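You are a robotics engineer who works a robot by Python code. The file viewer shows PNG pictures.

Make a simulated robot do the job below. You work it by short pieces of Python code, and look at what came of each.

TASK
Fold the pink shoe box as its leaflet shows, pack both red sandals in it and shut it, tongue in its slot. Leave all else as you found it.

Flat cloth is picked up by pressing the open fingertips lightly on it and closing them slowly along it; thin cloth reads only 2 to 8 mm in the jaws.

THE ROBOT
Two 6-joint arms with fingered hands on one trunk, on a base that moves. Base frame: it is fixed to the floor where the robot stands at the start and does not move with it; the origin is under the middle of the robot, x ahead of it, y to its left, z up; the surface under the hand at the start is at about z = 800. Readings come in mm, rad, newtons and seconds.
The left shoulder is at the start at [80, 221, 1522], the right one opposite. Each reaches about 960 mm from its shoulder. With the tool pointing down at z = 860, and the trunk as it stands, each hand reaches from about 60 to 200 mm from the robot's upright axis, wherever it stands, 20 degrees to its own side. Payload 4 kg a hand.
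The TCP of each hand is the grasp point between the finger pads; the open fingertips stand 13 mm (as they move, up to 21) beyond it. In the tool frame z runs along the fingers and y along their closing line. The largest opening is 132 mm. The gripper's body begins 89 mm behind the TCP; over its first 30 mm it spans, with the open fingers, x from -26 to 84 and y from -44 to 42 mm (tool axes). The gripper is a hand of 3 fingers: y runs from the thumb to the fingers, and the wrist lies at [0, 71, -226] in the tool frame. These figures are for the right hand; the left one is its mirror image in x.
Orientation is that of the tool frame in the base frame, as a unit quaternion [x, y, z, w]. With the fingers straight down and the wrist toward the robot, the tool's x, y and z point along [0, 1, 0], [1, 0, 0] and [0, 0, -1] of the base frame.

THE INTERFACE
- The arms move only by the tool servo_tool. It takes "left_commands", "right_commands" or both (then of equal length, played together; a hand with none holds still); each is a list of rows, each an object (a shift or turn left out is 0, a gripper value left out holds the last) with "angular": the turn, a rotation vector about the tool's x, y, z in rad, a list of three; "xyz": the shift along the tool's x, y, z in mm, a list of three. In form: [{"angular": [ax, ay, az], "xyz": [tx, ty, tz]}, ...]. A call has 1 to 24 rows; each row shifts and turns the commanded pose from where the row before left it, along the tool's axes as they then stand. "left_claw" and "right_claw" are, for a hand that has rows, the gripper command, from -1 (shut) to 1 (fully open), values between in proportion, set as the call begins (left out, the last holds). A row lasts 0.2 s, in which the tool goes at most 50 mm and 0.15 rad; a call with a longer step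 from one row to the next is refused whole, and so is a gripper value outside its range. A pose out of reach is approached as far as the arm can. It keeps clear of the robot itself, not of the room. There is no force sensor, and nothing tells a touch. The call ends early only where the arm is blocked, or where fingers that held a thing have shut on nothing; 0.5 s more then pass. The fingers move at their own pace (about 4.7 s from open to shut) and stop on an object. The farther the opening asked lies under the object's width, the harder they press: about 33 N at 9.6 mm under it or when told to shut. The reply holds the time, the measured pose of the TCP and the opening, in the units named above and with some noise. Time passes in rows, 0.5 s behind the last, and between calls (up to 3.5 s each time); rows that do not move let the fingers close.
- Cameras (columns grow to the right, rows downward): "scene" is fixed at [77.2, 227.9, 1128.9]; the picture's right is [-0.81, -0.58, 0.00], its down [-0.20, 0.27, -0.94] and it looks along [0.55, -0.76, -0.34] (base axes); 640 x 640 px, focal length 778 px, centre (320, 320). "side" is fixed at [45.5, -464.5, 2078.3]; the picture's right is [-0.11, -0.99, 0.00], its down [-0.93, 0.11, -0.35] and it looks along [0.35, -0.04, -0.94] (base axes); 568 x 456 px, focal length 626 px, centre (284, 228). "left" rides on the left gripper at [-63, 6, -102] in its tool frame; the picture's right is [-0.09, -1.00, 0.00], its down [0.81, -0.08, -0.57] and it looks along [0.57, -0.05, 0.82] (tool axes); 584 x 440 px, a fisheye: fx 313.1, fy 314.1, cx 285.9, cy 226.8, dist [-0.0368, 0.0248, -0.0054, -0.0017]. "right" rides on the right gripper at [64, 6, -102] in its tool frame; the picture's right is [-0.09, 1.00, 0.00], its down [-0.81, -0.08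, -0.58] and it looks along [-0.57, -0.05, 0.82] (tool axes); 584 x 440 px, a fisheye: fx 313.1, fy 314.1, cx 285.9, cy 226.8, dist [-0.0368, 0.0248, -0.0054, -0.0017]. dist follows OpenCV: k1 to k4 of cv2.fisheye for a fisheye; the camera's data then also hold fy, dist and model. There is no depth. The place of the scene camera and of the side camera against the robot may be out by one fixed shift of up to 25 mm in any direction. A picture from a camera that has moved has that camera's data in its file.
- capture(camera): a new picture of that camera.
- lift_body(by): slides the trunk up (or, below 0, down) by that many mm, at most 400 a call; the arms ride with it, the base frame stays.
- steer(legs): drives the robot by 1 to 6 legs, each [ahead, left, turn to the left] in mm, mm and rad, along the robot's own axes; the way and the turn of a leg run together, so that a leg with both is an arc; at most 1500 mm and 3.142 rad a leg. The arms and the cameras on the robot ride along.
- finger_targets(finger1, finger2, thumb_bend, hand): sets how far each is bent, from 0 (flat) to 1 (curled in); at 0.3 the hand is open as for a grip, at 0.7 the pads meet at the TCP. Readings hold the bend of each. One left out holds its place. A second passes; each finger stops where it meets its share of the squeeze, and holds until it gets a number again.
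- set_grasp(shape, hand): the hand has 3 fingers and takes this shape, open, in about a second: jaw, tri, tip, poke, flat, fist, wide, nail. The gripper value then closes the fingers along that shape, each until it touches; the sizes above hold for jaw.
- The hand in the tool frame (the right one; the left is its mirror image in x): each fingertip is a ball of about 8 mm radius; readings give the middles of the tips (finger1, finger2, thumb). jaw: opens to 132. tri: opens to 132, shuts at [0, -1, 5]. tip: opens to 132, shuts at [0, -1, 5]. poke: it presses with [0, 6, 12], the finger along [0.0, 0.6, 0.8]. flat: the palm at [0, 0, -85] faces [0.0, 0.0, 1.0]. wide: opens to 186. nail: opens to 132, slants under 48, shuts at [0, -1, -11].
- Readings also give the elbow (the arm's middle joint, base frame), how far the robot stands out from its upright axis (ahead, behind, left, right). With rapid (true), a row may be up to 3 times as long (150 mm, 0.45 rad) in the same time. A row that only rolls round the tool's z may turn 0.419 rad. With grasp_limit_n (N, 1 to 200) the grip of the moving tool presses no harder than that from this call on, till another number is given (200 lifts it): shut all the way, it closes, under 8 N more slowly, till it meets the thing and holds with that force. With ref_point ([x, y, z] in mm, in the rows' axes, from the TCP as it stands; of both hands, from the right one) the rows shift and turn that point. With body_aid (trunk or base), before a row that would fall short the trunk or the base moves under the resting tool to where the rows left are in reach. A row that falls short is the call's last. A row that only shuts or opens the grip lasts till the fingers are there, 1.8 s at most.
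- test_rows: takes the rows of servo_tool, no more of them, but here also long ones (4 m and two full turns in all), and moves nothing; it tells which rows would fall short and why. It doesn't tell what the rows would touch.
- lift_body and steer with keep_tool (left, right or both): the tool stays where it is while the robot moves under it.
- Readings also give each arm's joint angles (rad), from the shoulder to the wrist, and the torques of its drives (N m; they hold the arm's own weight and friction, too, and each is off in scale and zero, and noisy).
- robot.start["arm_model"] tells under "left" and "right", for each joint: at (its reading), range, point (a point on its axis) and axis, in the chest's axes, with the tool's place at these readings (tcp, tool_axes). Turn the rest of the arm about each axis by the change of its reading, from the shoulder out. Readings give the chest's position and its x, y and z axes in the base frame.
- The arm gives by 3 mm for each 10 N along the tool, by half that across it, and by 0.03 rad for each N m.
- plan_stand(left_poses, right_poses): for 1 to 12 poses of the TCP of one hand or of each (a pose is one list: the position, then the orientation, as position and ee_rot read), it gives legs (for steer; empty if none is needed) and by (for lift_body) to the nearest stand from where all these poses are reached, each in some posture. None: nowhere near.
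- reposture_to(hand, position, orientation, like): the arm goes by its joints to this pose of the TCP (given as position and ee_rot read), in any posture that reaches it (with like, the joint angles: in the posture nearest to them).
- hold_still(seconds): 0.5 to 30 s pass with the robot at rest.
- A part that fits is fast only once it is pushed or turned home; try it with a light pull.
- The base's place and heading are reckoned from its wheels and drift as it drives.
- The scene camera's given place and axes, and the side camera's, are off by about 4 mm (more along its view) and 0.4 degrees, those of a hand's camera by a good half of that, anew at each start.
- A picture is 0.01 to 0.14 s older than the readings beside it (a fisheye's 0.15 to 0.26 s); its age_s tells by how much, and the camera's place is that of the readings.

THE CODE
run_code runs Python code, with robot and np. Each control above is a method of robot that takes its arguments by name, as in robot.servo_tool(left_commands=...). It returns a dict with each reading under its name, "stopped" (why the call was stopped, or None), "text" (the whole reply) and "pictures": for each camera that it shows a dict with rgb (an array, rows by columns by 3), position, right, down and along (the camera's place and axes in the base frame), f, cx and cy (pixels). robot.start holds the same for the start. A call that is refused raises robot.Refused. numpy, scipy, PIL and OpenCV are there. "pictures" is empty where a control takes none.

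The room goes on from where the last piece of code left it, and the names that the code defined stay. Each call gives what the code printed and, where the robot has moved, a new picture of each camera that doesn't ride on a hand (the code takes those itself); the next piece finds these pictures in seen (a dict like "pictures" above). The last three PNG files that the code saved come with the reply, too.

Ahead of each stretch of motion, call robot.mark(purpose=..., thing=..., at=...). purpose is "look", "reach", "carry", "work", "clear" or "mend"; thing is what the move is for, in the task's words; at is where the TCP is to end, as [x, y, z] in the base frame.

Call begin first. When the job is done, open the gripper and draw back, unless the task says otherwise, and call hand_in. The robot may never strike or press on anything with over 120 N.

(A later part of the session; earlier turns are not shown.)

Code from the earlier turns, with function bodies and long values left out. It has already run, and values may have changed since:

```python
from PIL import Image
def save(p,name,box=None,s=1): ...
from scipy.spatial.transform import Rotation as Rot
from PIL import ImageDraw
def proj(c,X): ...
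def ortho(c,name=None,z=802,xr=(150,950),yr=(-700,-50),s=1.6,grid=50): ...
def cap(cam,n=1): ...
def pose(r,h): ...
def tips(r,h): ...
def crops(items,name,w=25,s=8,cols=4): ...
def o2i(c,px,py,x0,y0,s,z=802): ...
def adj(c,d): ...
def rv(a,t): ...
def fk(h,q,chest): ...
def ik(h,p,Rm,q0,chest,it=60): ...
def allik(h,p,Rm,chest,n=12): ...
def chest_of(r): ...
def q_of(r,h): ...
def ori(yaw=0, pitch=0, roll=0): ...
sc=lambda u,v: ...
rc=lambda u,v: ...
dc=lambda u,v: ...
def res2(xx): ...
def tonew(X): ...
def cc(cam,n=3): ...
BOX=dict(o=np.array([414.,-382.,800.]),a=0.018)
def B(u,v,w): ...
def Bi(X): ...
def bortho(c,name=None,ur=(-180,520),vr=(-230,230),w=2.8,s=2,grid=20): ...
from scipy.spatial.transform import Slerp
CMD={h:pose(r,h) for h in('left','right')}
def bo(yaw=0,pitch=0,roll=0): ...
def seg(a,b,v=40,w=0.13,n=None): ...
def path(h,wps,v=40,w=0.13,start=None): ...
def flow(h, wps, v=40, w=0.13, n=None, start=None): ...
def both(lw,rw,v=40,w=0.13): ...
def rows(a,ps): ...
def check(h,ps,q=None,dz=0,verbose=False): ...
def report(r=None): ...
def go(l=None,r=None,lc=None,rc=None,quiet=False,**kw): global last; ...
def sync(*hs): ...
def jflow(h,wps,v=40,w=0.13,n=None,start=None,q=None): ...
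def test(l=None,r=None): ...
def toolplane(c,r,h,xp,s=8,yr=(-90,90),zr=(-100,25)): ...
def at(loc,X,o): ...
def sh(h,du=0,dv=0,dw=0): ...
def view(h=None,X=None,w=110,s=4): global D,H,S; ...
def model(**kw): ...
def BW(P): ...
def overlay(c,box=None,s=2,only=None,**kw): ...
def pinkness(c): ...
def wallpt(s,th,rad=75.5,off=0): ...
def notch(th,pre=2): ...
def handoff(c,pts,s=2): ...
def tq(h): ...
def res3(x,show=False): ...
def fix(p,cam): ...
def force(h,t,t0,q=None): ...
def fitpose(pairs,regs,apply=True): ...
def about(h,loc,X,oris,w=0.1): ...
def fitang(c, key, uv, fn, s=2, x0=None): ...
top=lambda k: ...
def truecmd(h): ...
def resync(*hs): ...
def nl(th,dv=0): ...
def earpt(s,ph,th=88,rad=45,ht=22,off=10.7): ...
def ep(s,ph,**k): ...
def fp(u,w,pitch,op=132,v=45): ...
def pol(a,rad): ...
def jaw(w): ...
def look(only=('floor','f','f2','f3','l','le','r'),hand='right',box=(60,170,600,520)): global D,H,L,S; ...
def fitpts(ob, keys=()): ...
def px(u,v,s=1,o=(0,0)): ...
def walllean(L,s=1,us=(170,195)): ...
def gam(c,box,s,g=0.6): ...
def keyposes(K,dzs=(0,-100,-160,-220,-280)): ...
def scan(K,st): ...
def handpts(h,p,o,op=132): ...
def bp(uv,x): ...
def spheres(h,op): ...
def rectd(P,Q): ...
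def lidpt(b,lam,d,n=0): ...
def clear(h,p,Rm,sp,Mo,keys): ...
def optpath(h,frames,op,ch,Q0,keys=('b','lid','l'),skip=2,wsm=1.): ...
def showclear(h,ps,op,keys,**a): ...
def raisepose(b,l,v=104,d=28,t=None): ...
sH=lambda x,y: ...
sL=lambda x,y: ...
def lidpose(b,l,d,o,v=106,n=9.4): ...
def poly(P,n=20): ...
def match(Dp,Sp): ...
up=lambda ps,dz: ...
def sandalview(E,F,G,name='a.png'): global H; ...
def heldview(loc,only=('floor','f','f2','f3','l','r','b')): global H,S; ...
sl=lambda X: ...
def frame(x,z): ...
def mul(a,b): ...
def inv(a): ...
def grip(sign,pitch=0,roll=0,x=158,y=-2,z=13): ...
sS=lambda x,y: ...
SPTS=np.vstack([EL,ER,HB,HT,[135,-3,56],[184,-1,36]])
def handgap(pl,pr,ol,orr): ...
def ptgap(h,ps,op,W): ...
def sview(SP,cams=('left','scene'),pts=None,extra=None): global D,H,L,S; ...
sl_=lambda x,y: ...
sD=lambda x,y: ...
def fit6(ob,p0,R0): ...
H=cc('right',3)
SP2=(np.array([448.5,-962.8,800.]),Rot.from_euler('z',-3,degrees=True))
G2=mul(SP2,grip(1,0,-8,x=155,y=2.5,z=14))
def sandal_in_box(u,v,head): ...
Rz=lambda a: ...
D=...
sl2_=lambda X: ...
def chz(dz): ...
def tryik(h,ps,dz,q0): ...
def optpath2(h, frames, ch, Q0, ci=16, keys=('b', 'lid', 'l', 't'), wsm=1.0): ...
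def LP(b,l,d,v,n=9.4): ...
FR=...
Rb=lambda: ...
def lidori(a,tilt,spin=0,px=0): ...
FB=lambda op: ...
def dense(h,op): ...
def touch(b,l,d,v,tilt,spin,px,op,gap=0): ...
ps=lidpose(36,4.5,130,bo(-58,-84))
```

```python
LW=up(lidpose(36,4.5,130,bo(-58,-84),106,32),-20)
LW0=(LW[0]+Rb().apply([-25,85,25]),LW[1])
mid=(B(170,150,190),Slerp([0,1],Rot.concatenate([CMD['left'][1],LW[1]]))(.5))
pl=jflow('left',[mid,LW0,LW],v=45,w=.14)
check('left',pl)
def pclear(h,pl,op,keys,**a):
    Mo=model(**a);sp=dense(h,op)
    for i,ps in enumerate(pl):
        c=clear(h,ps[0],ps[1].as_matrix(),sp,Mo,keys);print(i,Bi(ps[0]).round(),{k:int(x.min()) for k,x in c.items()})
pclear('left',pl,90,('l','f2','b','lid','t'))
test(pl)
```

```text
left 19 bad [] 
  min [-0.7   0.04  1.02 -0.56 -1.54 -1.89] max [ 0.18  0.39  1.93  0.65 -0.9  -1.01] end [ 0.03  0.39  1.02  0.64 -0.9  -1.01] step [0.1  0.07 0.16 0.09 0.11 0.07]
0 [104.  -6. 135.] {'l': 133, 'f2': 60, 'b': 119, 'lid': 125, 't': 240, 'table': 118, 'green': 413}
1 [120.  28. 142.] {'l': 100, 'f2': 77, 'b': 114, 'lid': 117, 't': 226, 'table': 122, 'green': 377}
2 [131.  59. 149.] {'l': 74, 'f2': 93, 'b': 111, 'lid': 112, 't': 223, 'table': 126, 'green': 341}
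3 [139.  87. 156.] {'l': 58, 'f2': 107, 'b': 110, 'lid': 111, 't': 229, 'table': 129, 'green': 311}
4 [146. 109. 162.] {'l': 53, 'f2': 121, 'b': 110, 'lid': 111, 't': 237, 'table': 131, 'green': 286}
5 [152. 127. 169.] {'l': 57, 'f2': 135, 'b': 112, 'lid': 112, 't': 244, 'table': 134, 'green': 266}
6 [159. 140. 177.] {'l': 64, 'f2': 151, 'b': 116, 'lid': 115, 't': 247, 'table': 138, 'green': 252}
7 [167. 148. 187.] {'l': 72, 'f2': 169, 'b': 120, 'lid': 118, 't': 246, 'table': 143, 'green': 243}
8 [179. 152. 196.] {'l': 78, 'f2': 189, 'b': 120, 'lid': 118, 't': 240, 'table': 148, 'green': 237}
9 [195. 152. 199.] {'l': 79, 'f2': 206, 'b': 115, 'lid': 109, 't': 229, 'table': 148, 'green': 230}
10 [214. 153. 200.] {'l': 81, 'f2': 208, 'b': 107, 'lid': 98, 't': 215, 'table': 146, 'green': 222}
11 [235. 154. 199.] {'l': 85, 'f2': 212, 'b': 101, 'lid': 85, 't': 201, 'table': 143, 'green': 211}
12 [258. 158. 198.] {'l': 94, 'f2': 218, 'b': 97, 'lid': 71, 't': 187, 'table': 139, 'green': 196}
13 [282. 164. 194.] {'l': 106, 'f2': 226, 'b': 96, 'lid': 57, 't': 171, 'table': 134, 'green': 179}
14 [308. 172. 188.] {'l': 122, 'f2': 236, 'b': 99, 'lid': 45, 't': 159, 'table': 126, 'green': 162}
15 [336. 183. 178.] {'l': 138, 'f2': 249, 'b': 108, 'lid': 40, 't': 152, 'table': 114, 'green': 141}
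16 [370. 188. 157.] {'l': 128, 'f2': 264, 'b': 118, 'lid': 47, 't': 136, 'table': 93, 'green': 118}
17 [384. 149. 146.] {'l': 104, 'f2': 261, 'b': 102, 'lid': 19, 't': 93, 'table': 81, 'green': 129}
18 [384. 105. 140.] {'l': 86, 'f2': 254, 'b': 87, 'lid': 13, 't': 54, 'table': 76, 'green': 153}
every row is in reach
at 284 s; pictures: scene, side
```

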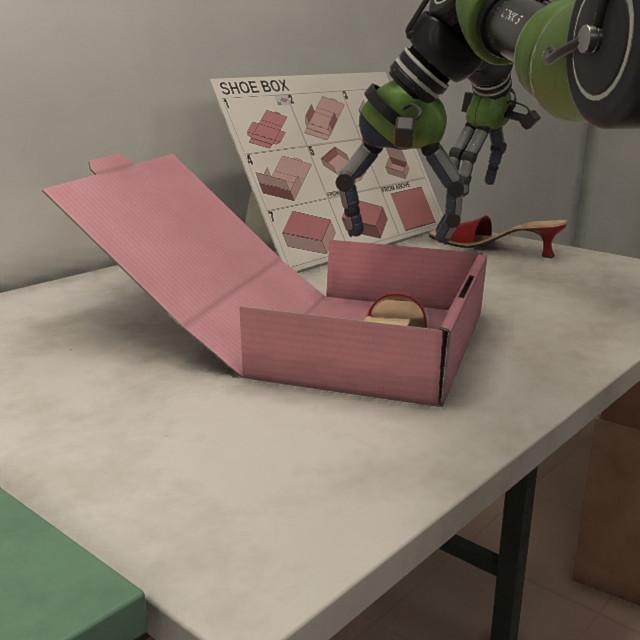

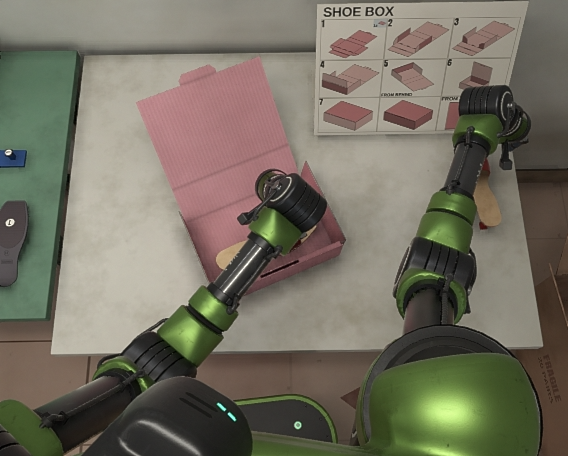

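```python
pl=jflow('left',[mid,LW0],v=45,w=.14)
pclear('left',[up(LW0,-50),up(LW0,25)],90,('l','f2','b','lid','t'))
robot.mark(purpose='reach',thing='lid of the pink shoe box',at=LW0[0].tolist())
go(l=pl,lc=90,quiet=True)
robot.mark(purpose='reach',thing='second red sandal',at=G2[0].tolist())
last=robot.lift_body(by=-50);resync('left','right');report()
look()
print(CMD['right'][0]-G2[0])
```

```text
0 [359. 190. 115.] {'l': 105, 'f2': 246, 'b': 100, 'lid': 41, 't': 139, 'table': 51, 'green': 86}
1 [359. 190. 190.] {'l': 152, 'f2': 271, 'b': 131, 'lid': 45, 't': 153, 'table': 126, 'green': 146}
left cmd-mine [  1.3   1.8 -48.9] meas-cmd [-0.3  0.3  0.4]
right cmd-mine [  1.8   1.9 -48.9] meas-cmd [ 0.3  0.7 -0.5]
left box [360.3 192.  116.8] err [-0.3  0.3  0.4] [ 0.5 -0.  -0.1] w 90.0 tips [[355.6, 176.2, 169.3], [375.5, 188.6, 169.0], [359.6, 194.4, 63.5]] 
   q [ 0.195  0.241  1.332  0.642 -1.126 -1.059] tq [ 0.33 19.    8.51  0.9   0.84  0.03] bend [0.43, 0.43, 0.43]
right box [  60.3 -492.9   54.4] err [ 0.3  0.7 -0.5] [ 0.1 -0.1  0.1] w 92.5 tips [[68.7, -437.3, 48.1], [90.5, -446.1, 51.1], [42.1, -544.1, 49.7]] 
   q [ 0.497  0.595  0.977 -0.611 -1.185 -1.843] tq [ 0.37 18.53  7.42 -0.54  0.51  0.15] bend [0.42, 0.42, 0.42]
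t 289.3 chest [-15.9, -393.8, 1406.7] stopped None
[ 1.771  1.916 36.148]
at 289 s; pictures: scene, side, a.png, b.png
```

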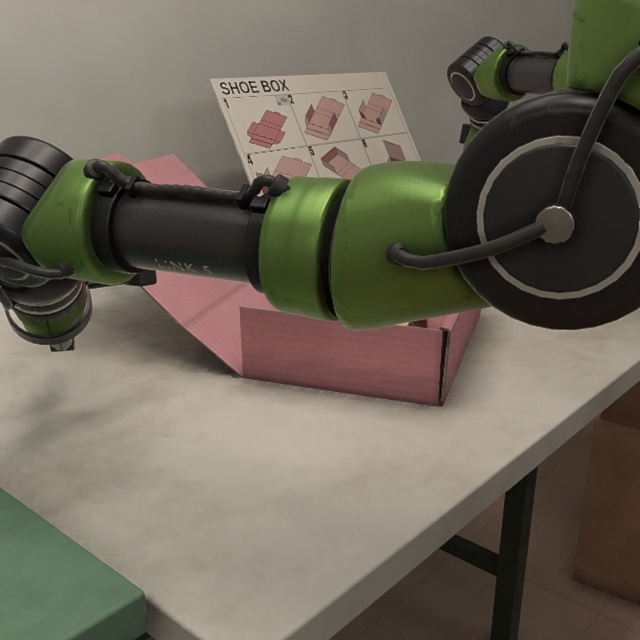

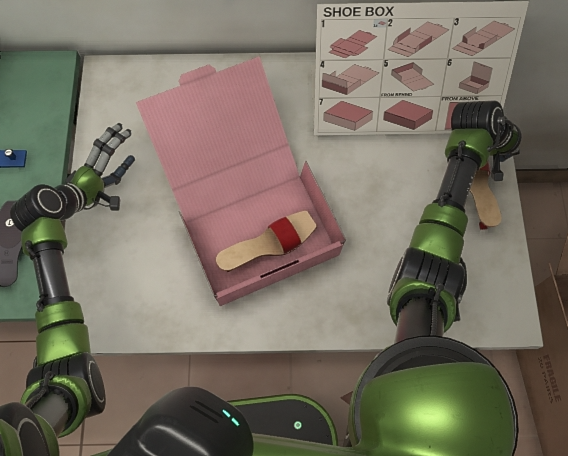

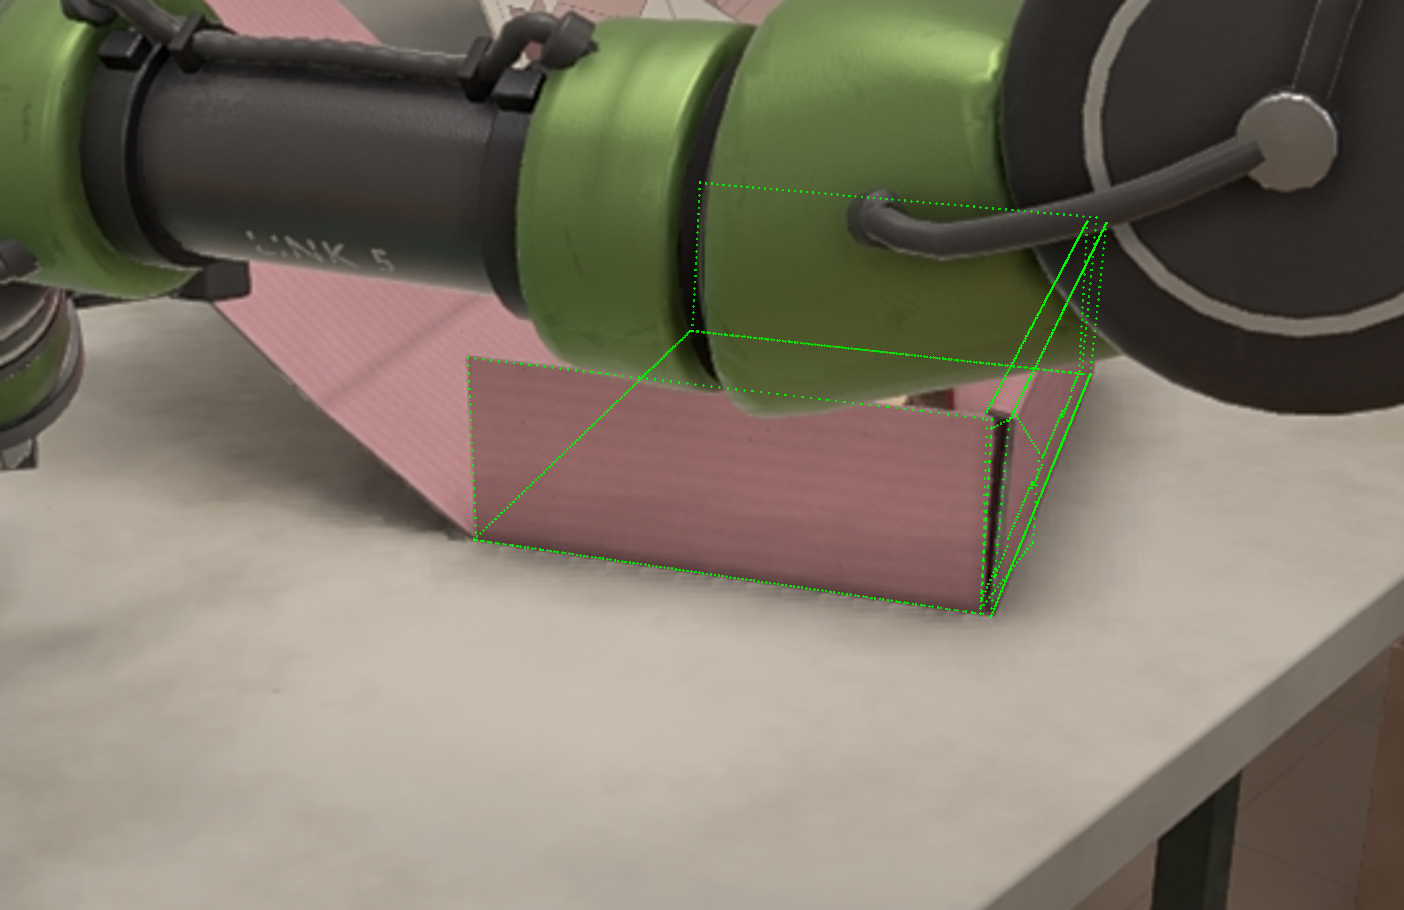

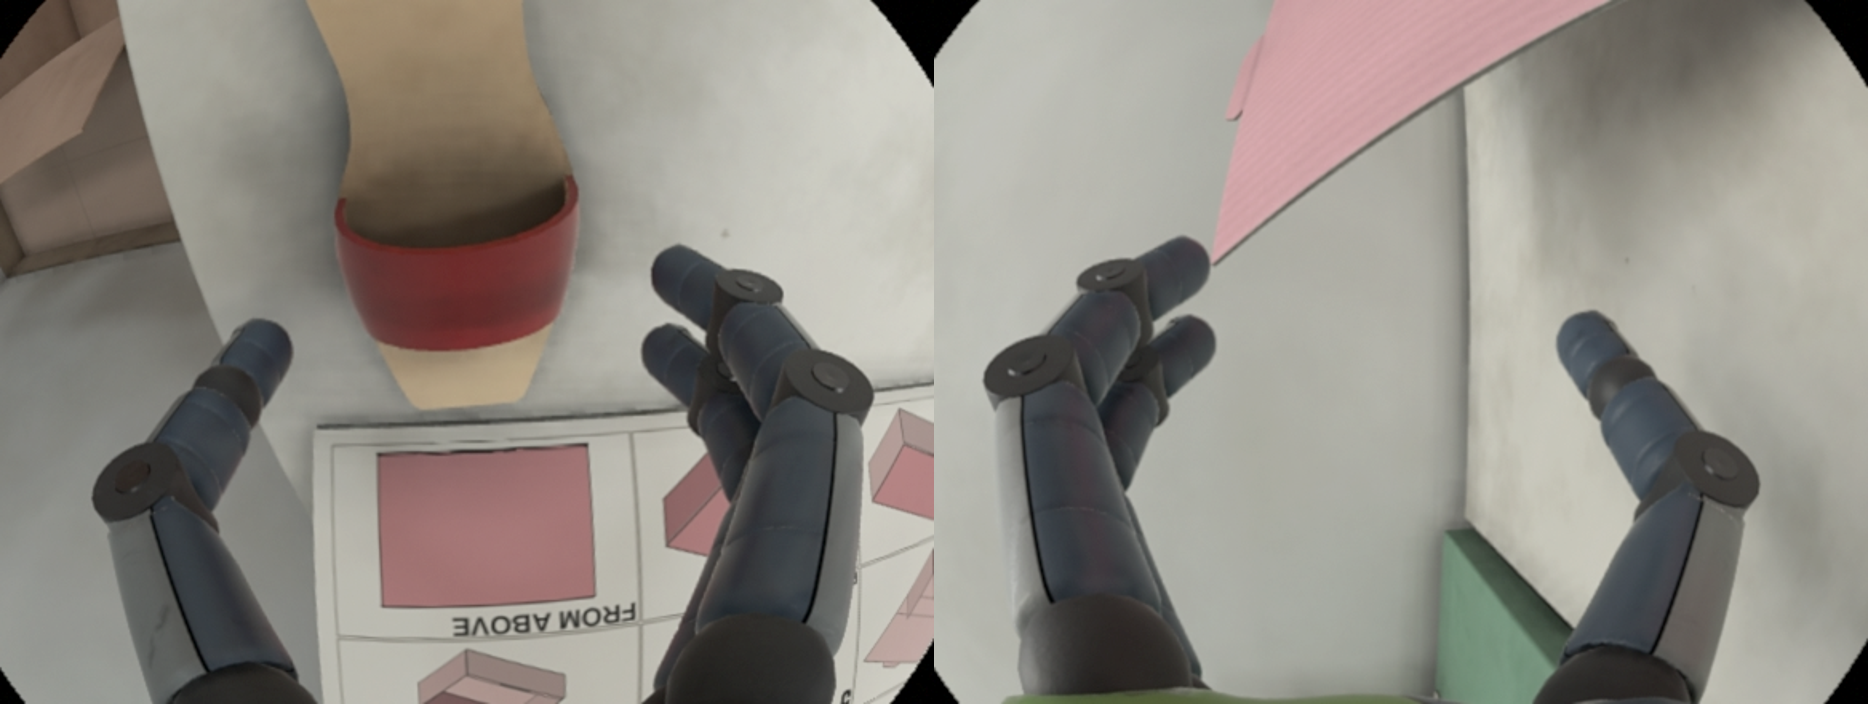

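```python
def dots(c,P,s=2.2,col='lime',im=None,r=3):
    im=im or Image.fromarray(gam(c,(0,0,c['rgb'].shape[1],c['rgb'].shape[0]),s,.8));d=ImageDraw.Draw(im)
    for X in P:
        u,v=(proj(c,X)+.5)*s;d.ellipse([u-r,v-r,u+r,v+r],fill=col)
    return im
im=dots(H,G2[0]+G2[1].apply([[12,y,4.8] for y in(30,38,46)]+[[-12,y,4.8] for y in(30,38,46)]+[[0,-y,4.8] for y in(31,39,47)]))
save(np.array(im),'a.png')
test(None,path('right',[G2],18))
```

```text
every row is in reach
at 289 s; pictures: scene, side, a.png
```

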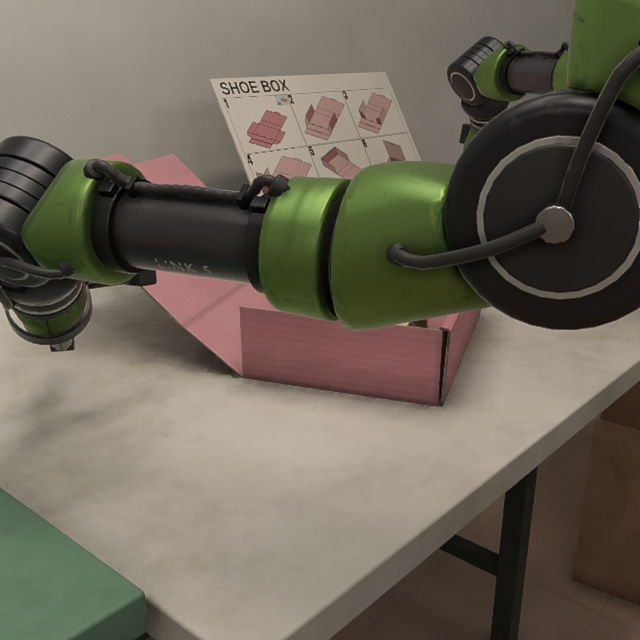

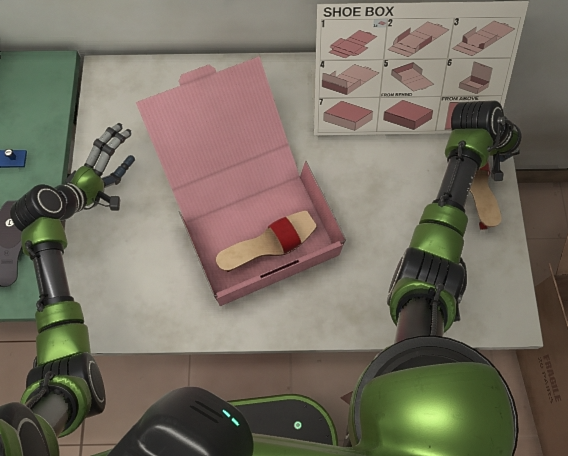

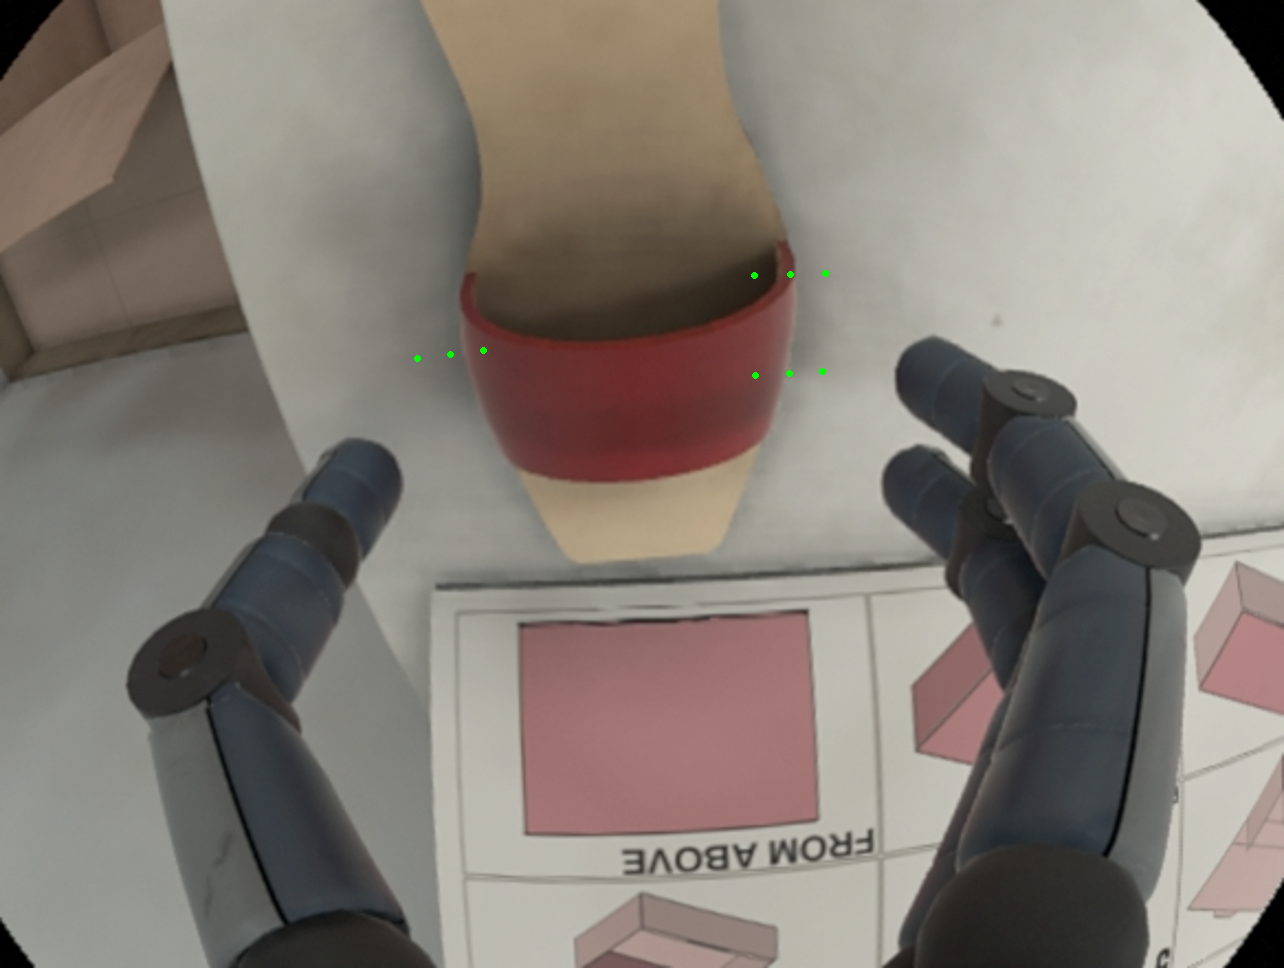

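```python
G2b=(G2[0]+[1.5,2,-.5],G2[1])
go(r=path('right',[G2b],18),quiet=True)
go(r=[G2b],rc=0,grasp_limit_n=200)
H0=cc('right',2);P0=pose(last,'right')
save(gam(H0,(0,0,584,440),2,.8),'a.png')
```

```text
left box [360.6 191.9 116.5] err [0.  0.3 0.1] [ 0.5  0.1 -0.1] w 90.0 tips [[356.0, 176.1, 169.0], [375.8, 188.5, 168.7], [359.9, 194.3, 63.2]] 
   q [ 0.195  0.243  1.328  0.644 -1.126 -1.059] tq [-0.25 18.36  8.51  0.75  0.74  0.08] bend [0.43, 0.43, 0.43]
right box [  59.9 -493.1   17.7] err [ 0.1  0.3 -0.6] [ 0.2 -0.2  0.1] w 61.5 tips [[63.3, -451.1, 10.6], [84.8, -461.8, 14.5], [47.4, -528.5, 13.9]] 
   q [ 0.499  0.623  0.82  -0.646 -1.08  -1.761] tq [-0.13 17.44  6.06 -0.17  0.19  0.06] bend [0.5, 0.52, 0.51]
t 292.6 chest [-15.8, -393.8, 1406.7] stopped None
at 293 s; pictures: scene, side, a.png
```

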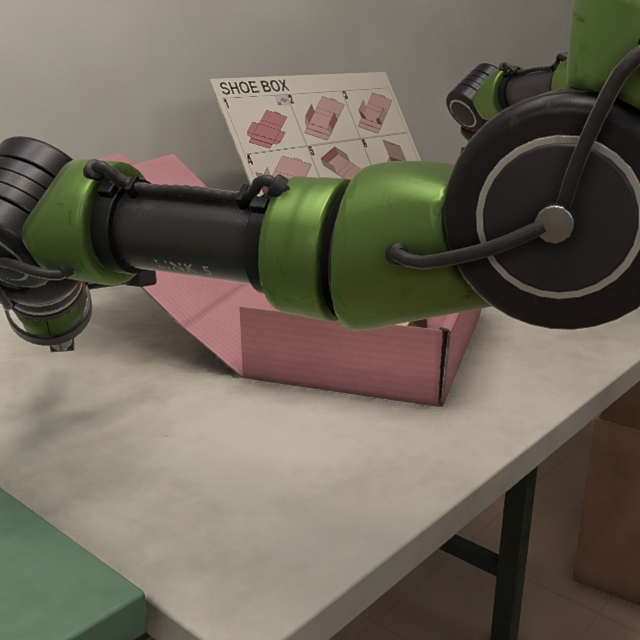

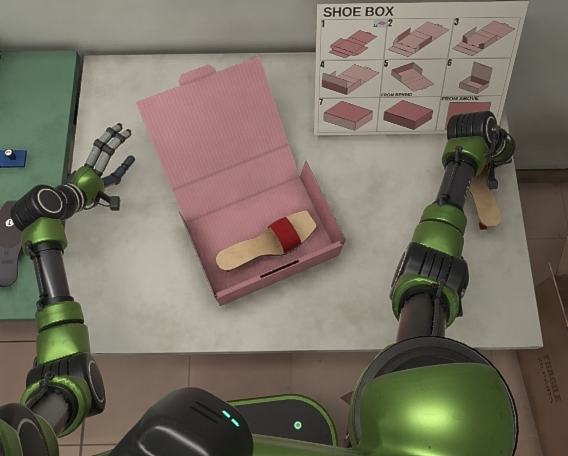

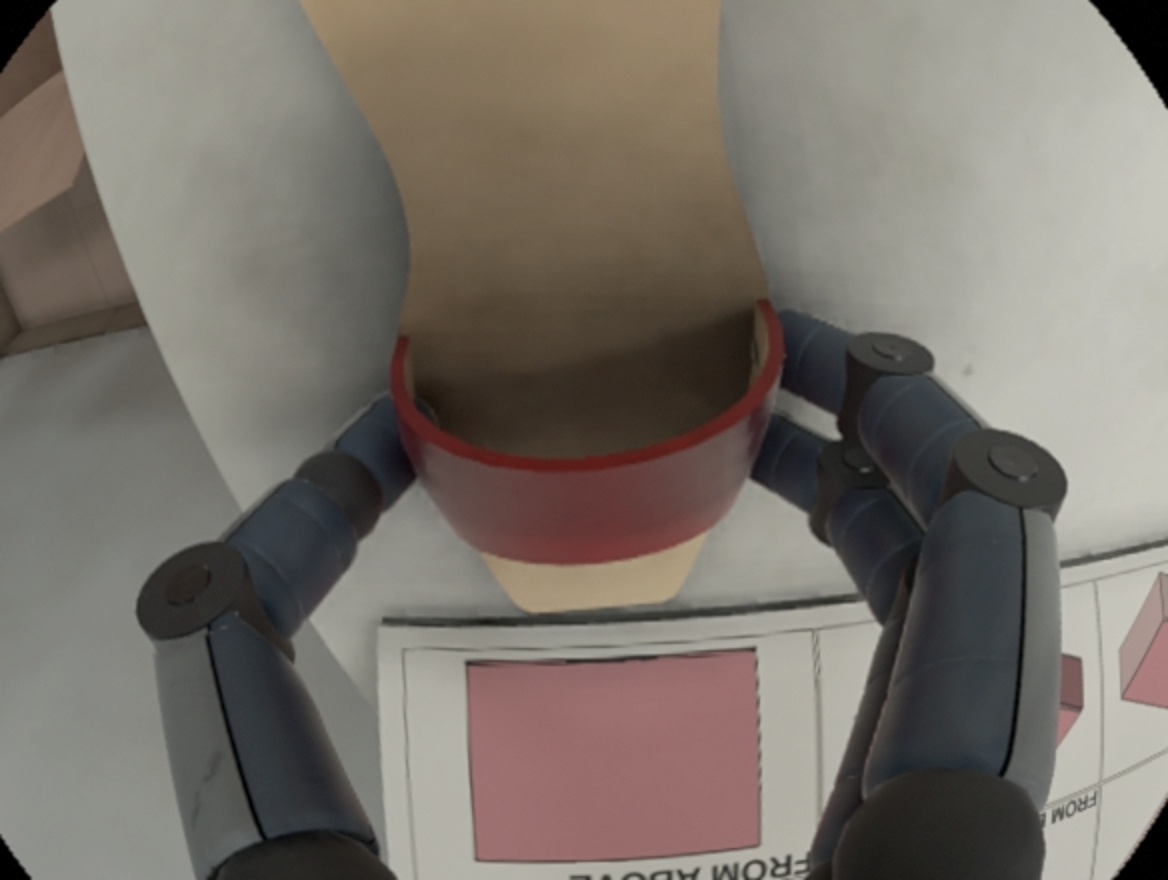

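```python
GH=mul(inv(SP2),G2b)
PL2=mul(sandal_in_box(158,44,90),GH)
robot.mark(purpose='carry',thing='second red sandal',at=PL2[0].tolist())
go(r=path('right',[(G2b[0]+[0,0,8],G2b[1]),(G2b[0]+[-8,0,26],G2b[1])],12))
H1=cc('right',2)
save(np.hstack([gam(H0,(0,0,584,440),1.5,.8),gam(H1,(0,0,584,440),1.5,.8)]),'a.png')
```

```text
left box [360.7 191.8 116.6] err [0.1 0.2 0.2] [ 0.5 -0.  -0.1] w 90.0 tips [[356.0, 176.0, 169.1], [375.8, 188.4, 168.8], [360.0, 194.2, 63.3]] 
   q [ 0.195  0.243  1.33   0.644 -1.126 -1.059] tq [ 0.04 17.7   8.74  0.85  0.77  0.06] bend [0.43, 0.43, 0.43]
right box [  52.1 -493.    43.1] err [ 0.7 -1.9 -1.2] [ 0.1 -0.4  0.1] w 60.5 tips [[55.6, -452.3, 35.6], [77.1, -461.7, 39.9], [39.7, -528.4, 39.4]] 
   q [ 0.506  0.578  0.977 -0.613 -1.162 -1.84 ] tq [-0.02 19.18  8.16 -0.56  0.28  0.09] bend [0.51, 0.52, 0.51]
t 294.3 chest [-15.6, -394.0, 1406.7] stopped None
at 294 s; pictures: scene, side, a.png
```

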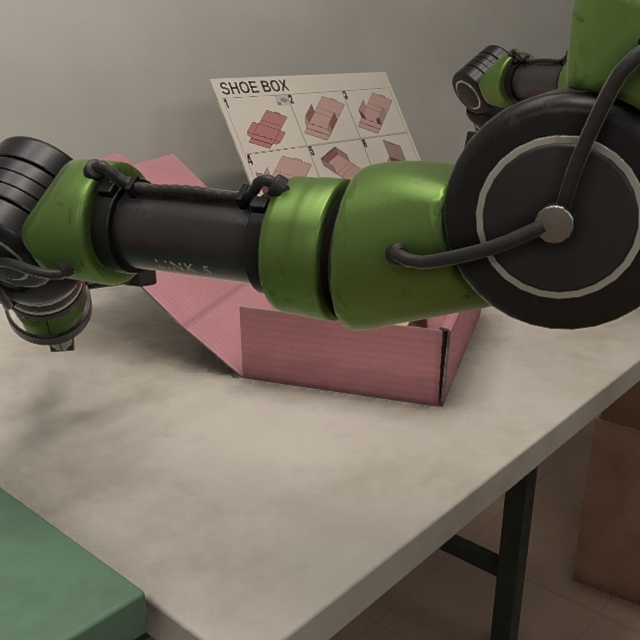

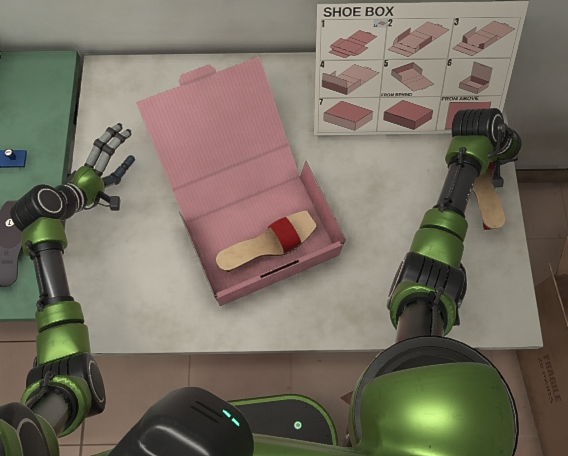

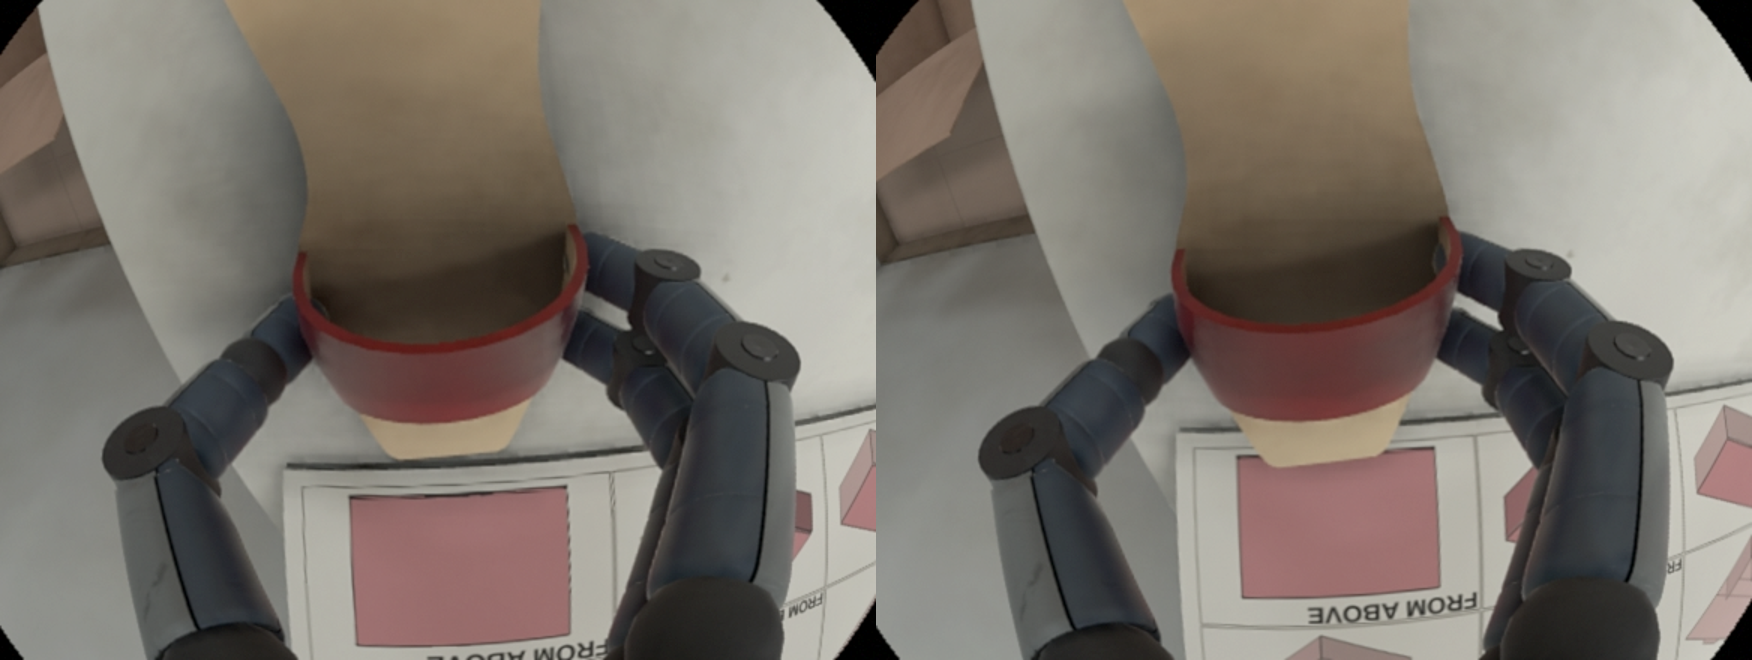

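```python
D1=cc('side',4);H2=cc('right',2)
print(np.round(SPTS).tolist())
save(np.hstack([gam(D,(450,140,540,250),7,.8),gam(D1,(450,140,540,250),7,.8)]),'a.png')
save(np.hstack([gam(H0,(170,120,420,330),3.6,.7),gam(H2,(170,120,420,330),3.6,.7)]),'b.png')
```

```text
[[227.0, 20.0, 10.0], [184.0, 32.0, 8.0], [134.0, 30.0, 13.0], [109.0, 21.0, 25.0], [91.0, 20.0, 36.0], [75.0, 22.0, 43.0], [62.0, 23.0, 48.0], [48.0, 24.0, 51.0], [32.0, 23.0, 55.0], [14.0, 22.0, 58.0], [230.0, -21.0, 10.0], [185.0, -34.0, 8.0], [138.0, -37.0, 13.0], [112.0, -29.0, 25.0], [93.0, -22.0, 36.0], [78.0, -21.0, 43.0], [65.0, -22.0, 48.0], [51.0, -23.0, 51.0], [35.0, -22.0, 55.0], [16.0, -21.0, 58.0], [0.0, 0.0, 60.0], [23.0, 0.0, 0.0], [135.0, -3.0, 56.0], [184.0, -1.0, 36.0]]
at 294 s; pictures: a.png, b.png
```

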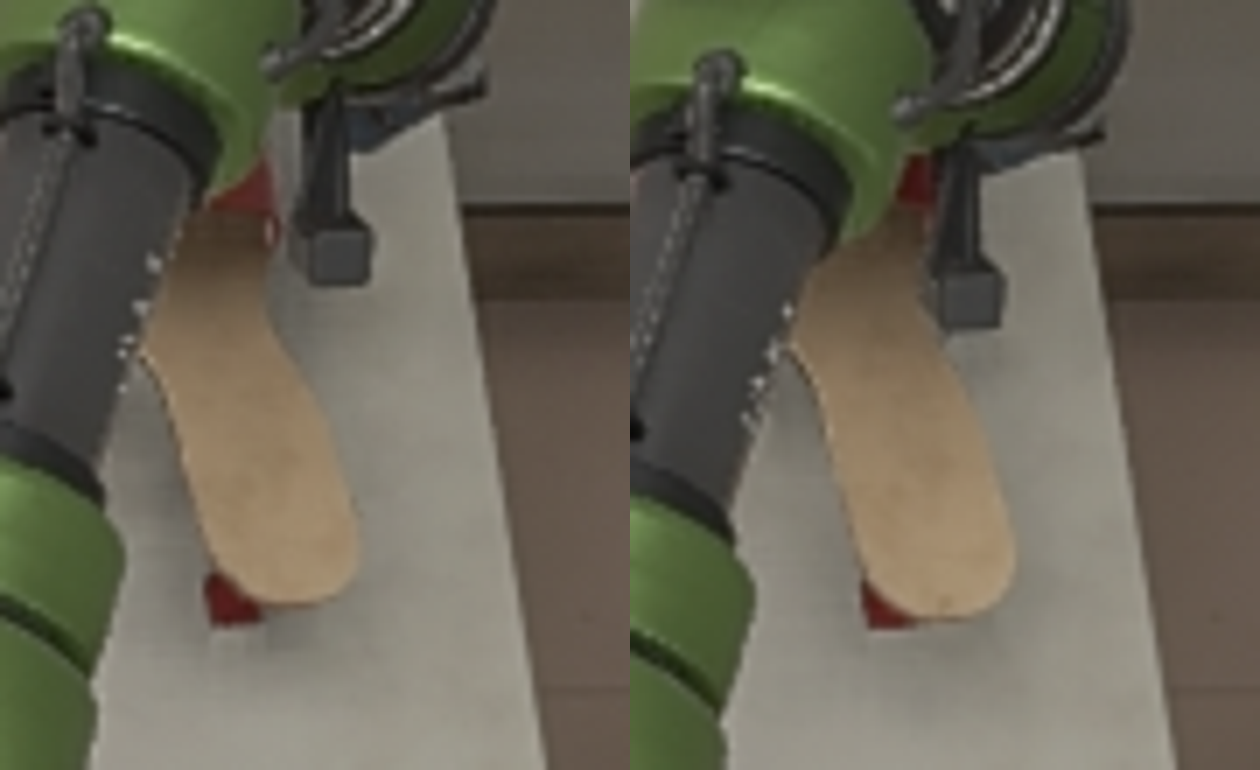

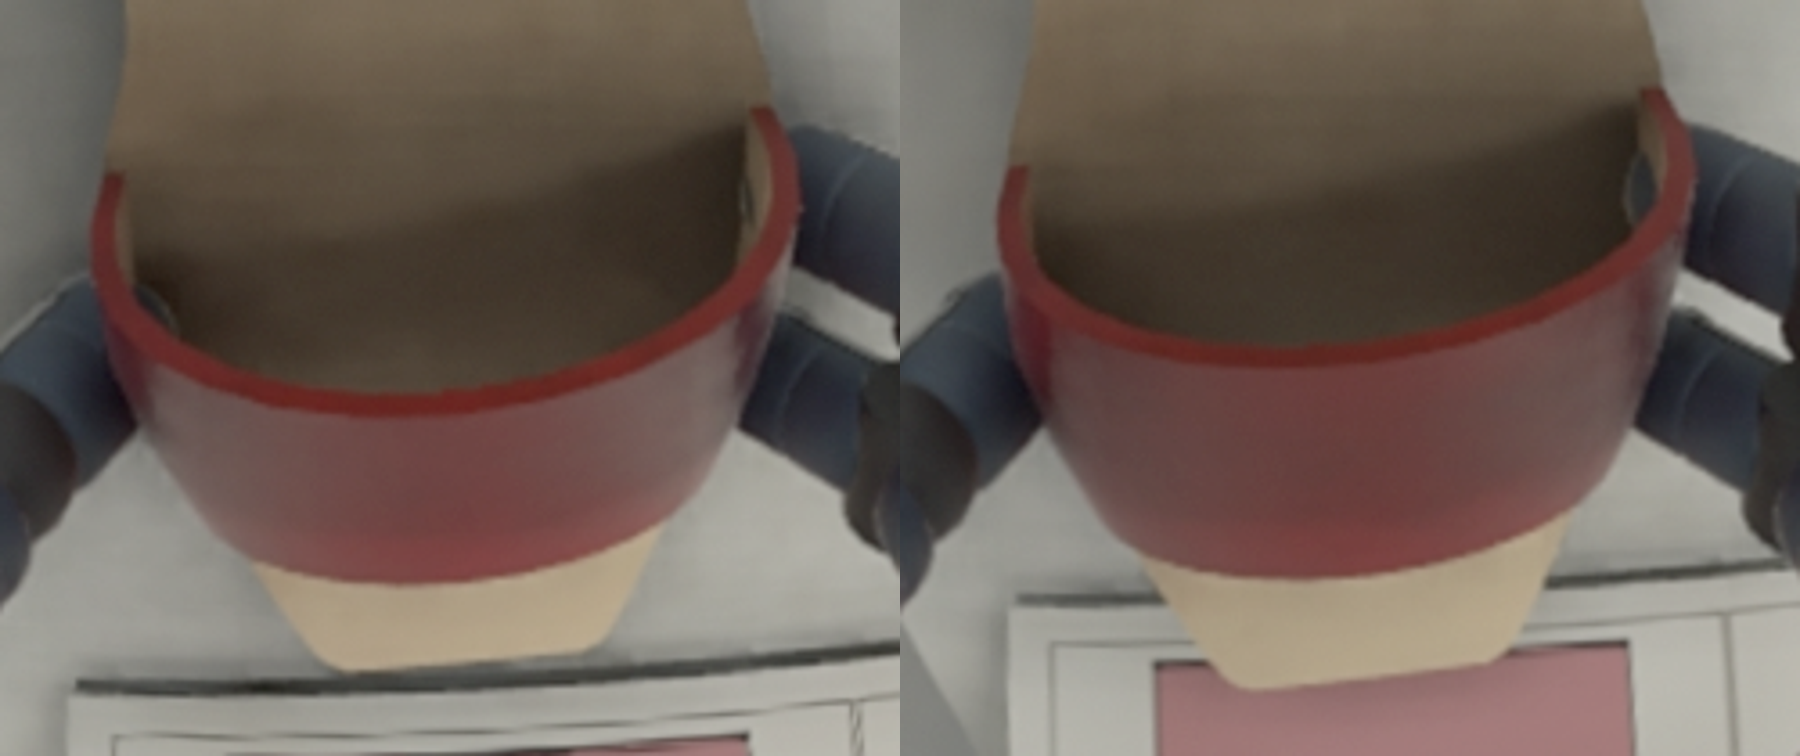

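```python
last=robot.lift_body(by=70);resync('left','right');report()
H3=cc('right',2)
save(np.hstack([gam(H2,(170,120,420,330),3.6,.7),gam(H3,(170,120,420,330),3.6,.7)]),'b.png')
```

```text
left cmd-mine [ 0.  0. 70.] meas-cmd [-0.2  0.1 -1.4]
right cmd-mine [-0.2 -1.2 69.9] meas-cmd [ 0.7  0.7 -0.8]
left box [360.4 191.8 185. ] err [-0.2  0.1 -1.4] [ 0.5  0.2 -0.2] w 90.0 tips [[355.8, 175.9, 237.5], [375.7, 188.3, 237.1], [359.5, 194.2, 131.7]] 
   q [ 0.197  0.243  1.326  0.644 -1.124 -1.061] tq [-0.66 17.77  8.73  0.92  0.83  0.02] bend [0.43, 0.43, 0.43]
right box [  52.3 -491.6  113.4] err [ 0.7  0.7 -0.8] [ 0.1 -0.3  0.2] w 60.5 tips [[55.7, -450.8, 105.9], [77.2, -460.2, 110.1], [39.9, -527.0, 109.7]] 
   q [ 0.506  0.578  0.974 -0.613 -1.159 -1.838] tq [-0.2  18.96  7.75 -0.6   0.49  0.12] bend [0.51, 0.52, 0.51]
t 295.6 chest [-16.0, -393.8, 1476.9] stopped None
at 296 s; pictures: scene, side, b.png
```

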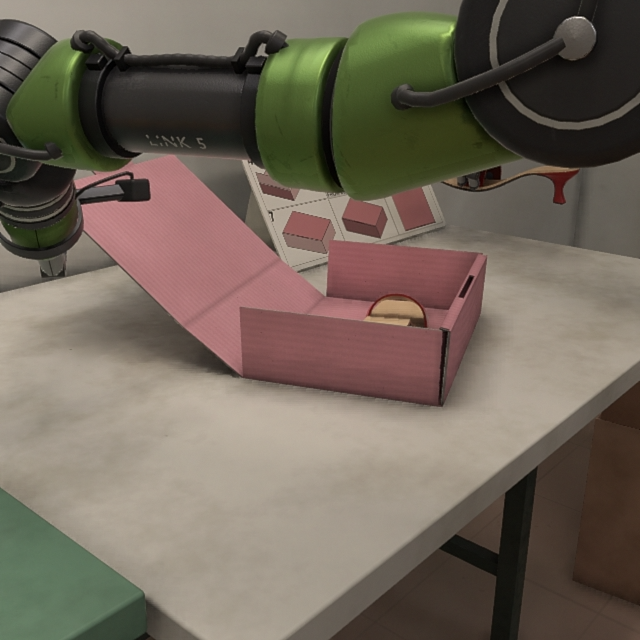

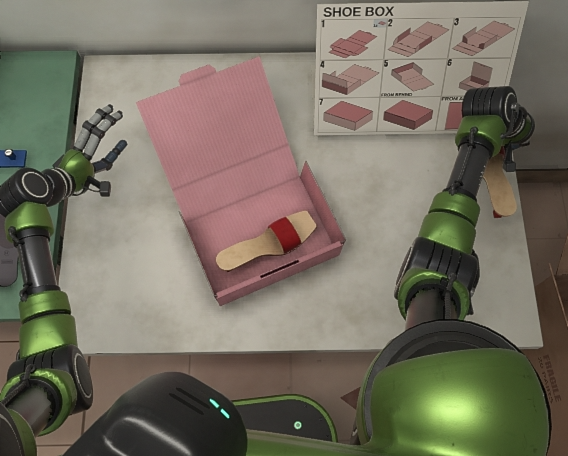

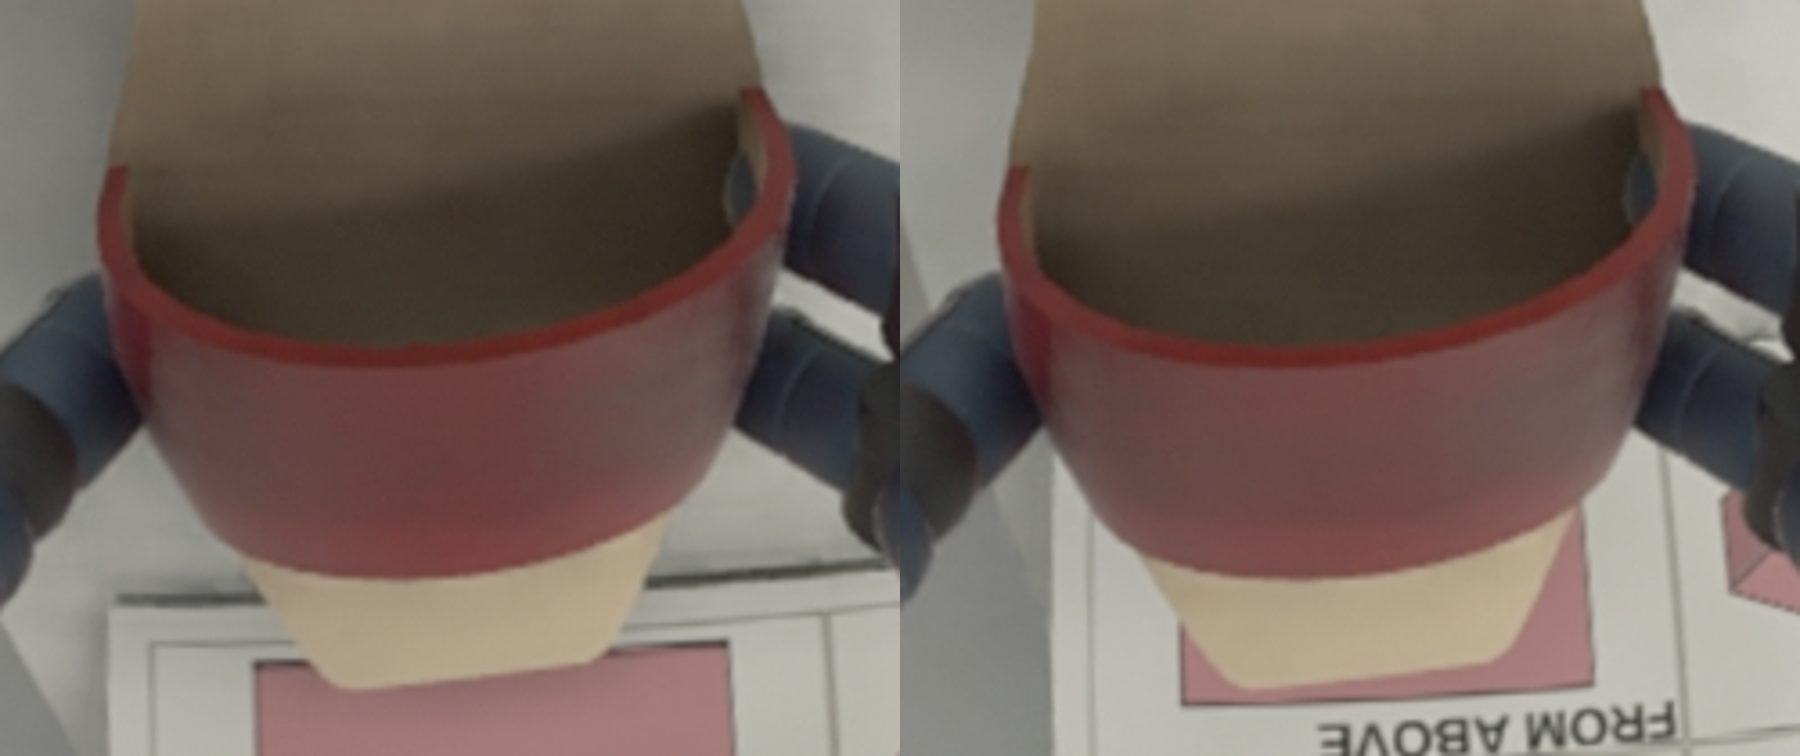

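```python
SPTS2=SPTS*[1,-1,1]
piv=np.array([156.5,3,13]);Rt=Rot.from_euler('y',-5,degrees=True)
SH=mul(inv(GH),(piv-Rt.apply(piv),Rt))   # sandal in hand
def sand(ps): return mul(ps,SH)
sview(sand(pose(last,'right')),('right','scene'),SPTS2)
PL2=mul(sandal_in_box(158,42,90),inv(SH))
OV=up(PL2,125)
pr=flow('right',[((540,-830,955),None),(OV[0]+[-5,-120,15],None),OV],v=35,w=.1)
check('right',pr+path('right',[PL2],start=OV))
Mo=model()
for ps in pr:
    s=sand(ps);W=s[0]+s[1].apply(SPTS2);P=Bi(W);c=clear('right',ps[0],ps[1].as_matrix(),dense('right',60),Mo,('lid','r'))
    print(ps[0].round(),'maxx',W[:,0].max().round(),'minw',P[:,2].min().round(),{k:int(rectd(P,Mo[k]).min()) for k in('r','f2','b','lid')},int(c['lid'].min()))
test(None,pr)
```

```text
right 24 bad [(18, 0.013), (19, 0.071), (20, 0.072), (21, 0.072), (22, 0.073), (23, 0.075)] 
  min [-0.36  0.06  1.14 -0.57 -1.25 -3.  ] max [ 0.49  0.49  1.86  0.01 -0.78 -1.96] end [-0.36  0.17  1.31  0.01 -0.78 -3.  ] step [0.06 0.08 0.16 0.04 0.1  0.11]
[ 583. -944.  924.] maxx 656.0 minw 95.0 {'r': 283, 'f2': 296, 'b': 348, 'lid': 362} 346
[ 569. -919.  934.] maxx 643.0 minw 105.0 {'r': 259, 'f2': 271, 'b': 327, 'lid': 341} 332
[ 558. -895.  942.] maxx 633.0 minw 114.0 {'r': 236, 'f2': 247, 'b': 309, 'lid': 316} 320
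[ 548. -869.  949.] maxx 623.0 minw 122.0 {'r': 213, 'f2': 225, 'b': 285, 'lid': 292} 307
[ 542. -844.  954.] maxx 617.0 minw 127.0 {'r': 189, 'f2': 203, 'b': 261, 'lid': 269} 293
[ 539. -818.  956.] maxx 613.0 minw 129.0 {'r': 164, 'f2': 182, 'b': 238, 'lid': 246} 278
[ 537. -791.  957.] maxx 609.0 minw 131.0 {'r': 139, 'f2': 161, 'b': 216, 'lid': 224} 263
[ 535. -763.  958.] maxx 605.0 minw 132.0 {'r': 115, 'f2': 140, 'b': 197, 'lid': 205} 250
[ 534. -735.  958.] maxx 601.0 minw 134.0 {'r': 93, 'f2': 122, 'b': 182, 'lid': 190} 238
[ 532. -707.  959.] maxx 596.0 minw 135.0 {'r': 79, 'f2': 107, 'b': 171, 'lid': 175} 227
[ 531. -679.  960.] maxx 590.0 minw 136.0 {'r': 73, 'f2': 95, 'b': 158, 'lid': 162} 206
[ 530. -650.  960.] maxx 584.0 minw 138.0 {'r': 75, 'f2': 88, 'b': 152, 'lid': 155} 187
[ 530. -622.  961.] maxx 579.0 minw 139.0 {'r': 74, 'f2': 89, 'b': 150, 'lid': 152} 172
[ 529. -594.  961.] maxx 572.0 minw 139.0 {'r': 78, 'f2': 93, 'b': 147, 'lid': 149} 162
[ 529. -565.  961.] maxx 570.0 minw 140.0 {'r': 81, 'f2': 98, 'b': 145, 'lid': 146} 155
[ 529. -538.  961.] maxx 568.0 minw 141.0 {'r': 74, 'f2': 102, 'b': 143, 'lid': 144} 147
[ 529. -510.  959.] maxx 566.0 minw 139.0 {'r': 63, 'f2': 107, 'b': 138, 'lid': 139} 139
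[ 531. -482.  955.] maxx 572.0 minw 136.0 {'r': 58, 'f2': 115, 'b': 130, 'lid': 131} 129
[ 532. -455.  951.] maxx 587.0 minw 132.0 {'r': 62, 'f2': 121, 'b': 122, 'lid': 123} 119
[ 534. -427.  946.] maxx 601.0 minw 128.0 {'r': 74, 'f2': 129, 'b': 114, 'lid': 114} 109
right hand would fall short: row 20 (row 20: joint 6 at its end (1 is at the shoulder); short by 18.0 mm and 0.07 rad; no clear posture reaches the last pose from here; it does with the base 100.0 mm ahead and 0.0 to the left; it does with the tool turned by [-0.122, -0.227, -0.017] rad about the base axes; with body_aid the robot looks for a place from which the rows are in reach)
at 296 s; pictures: scene, side, a.png
```

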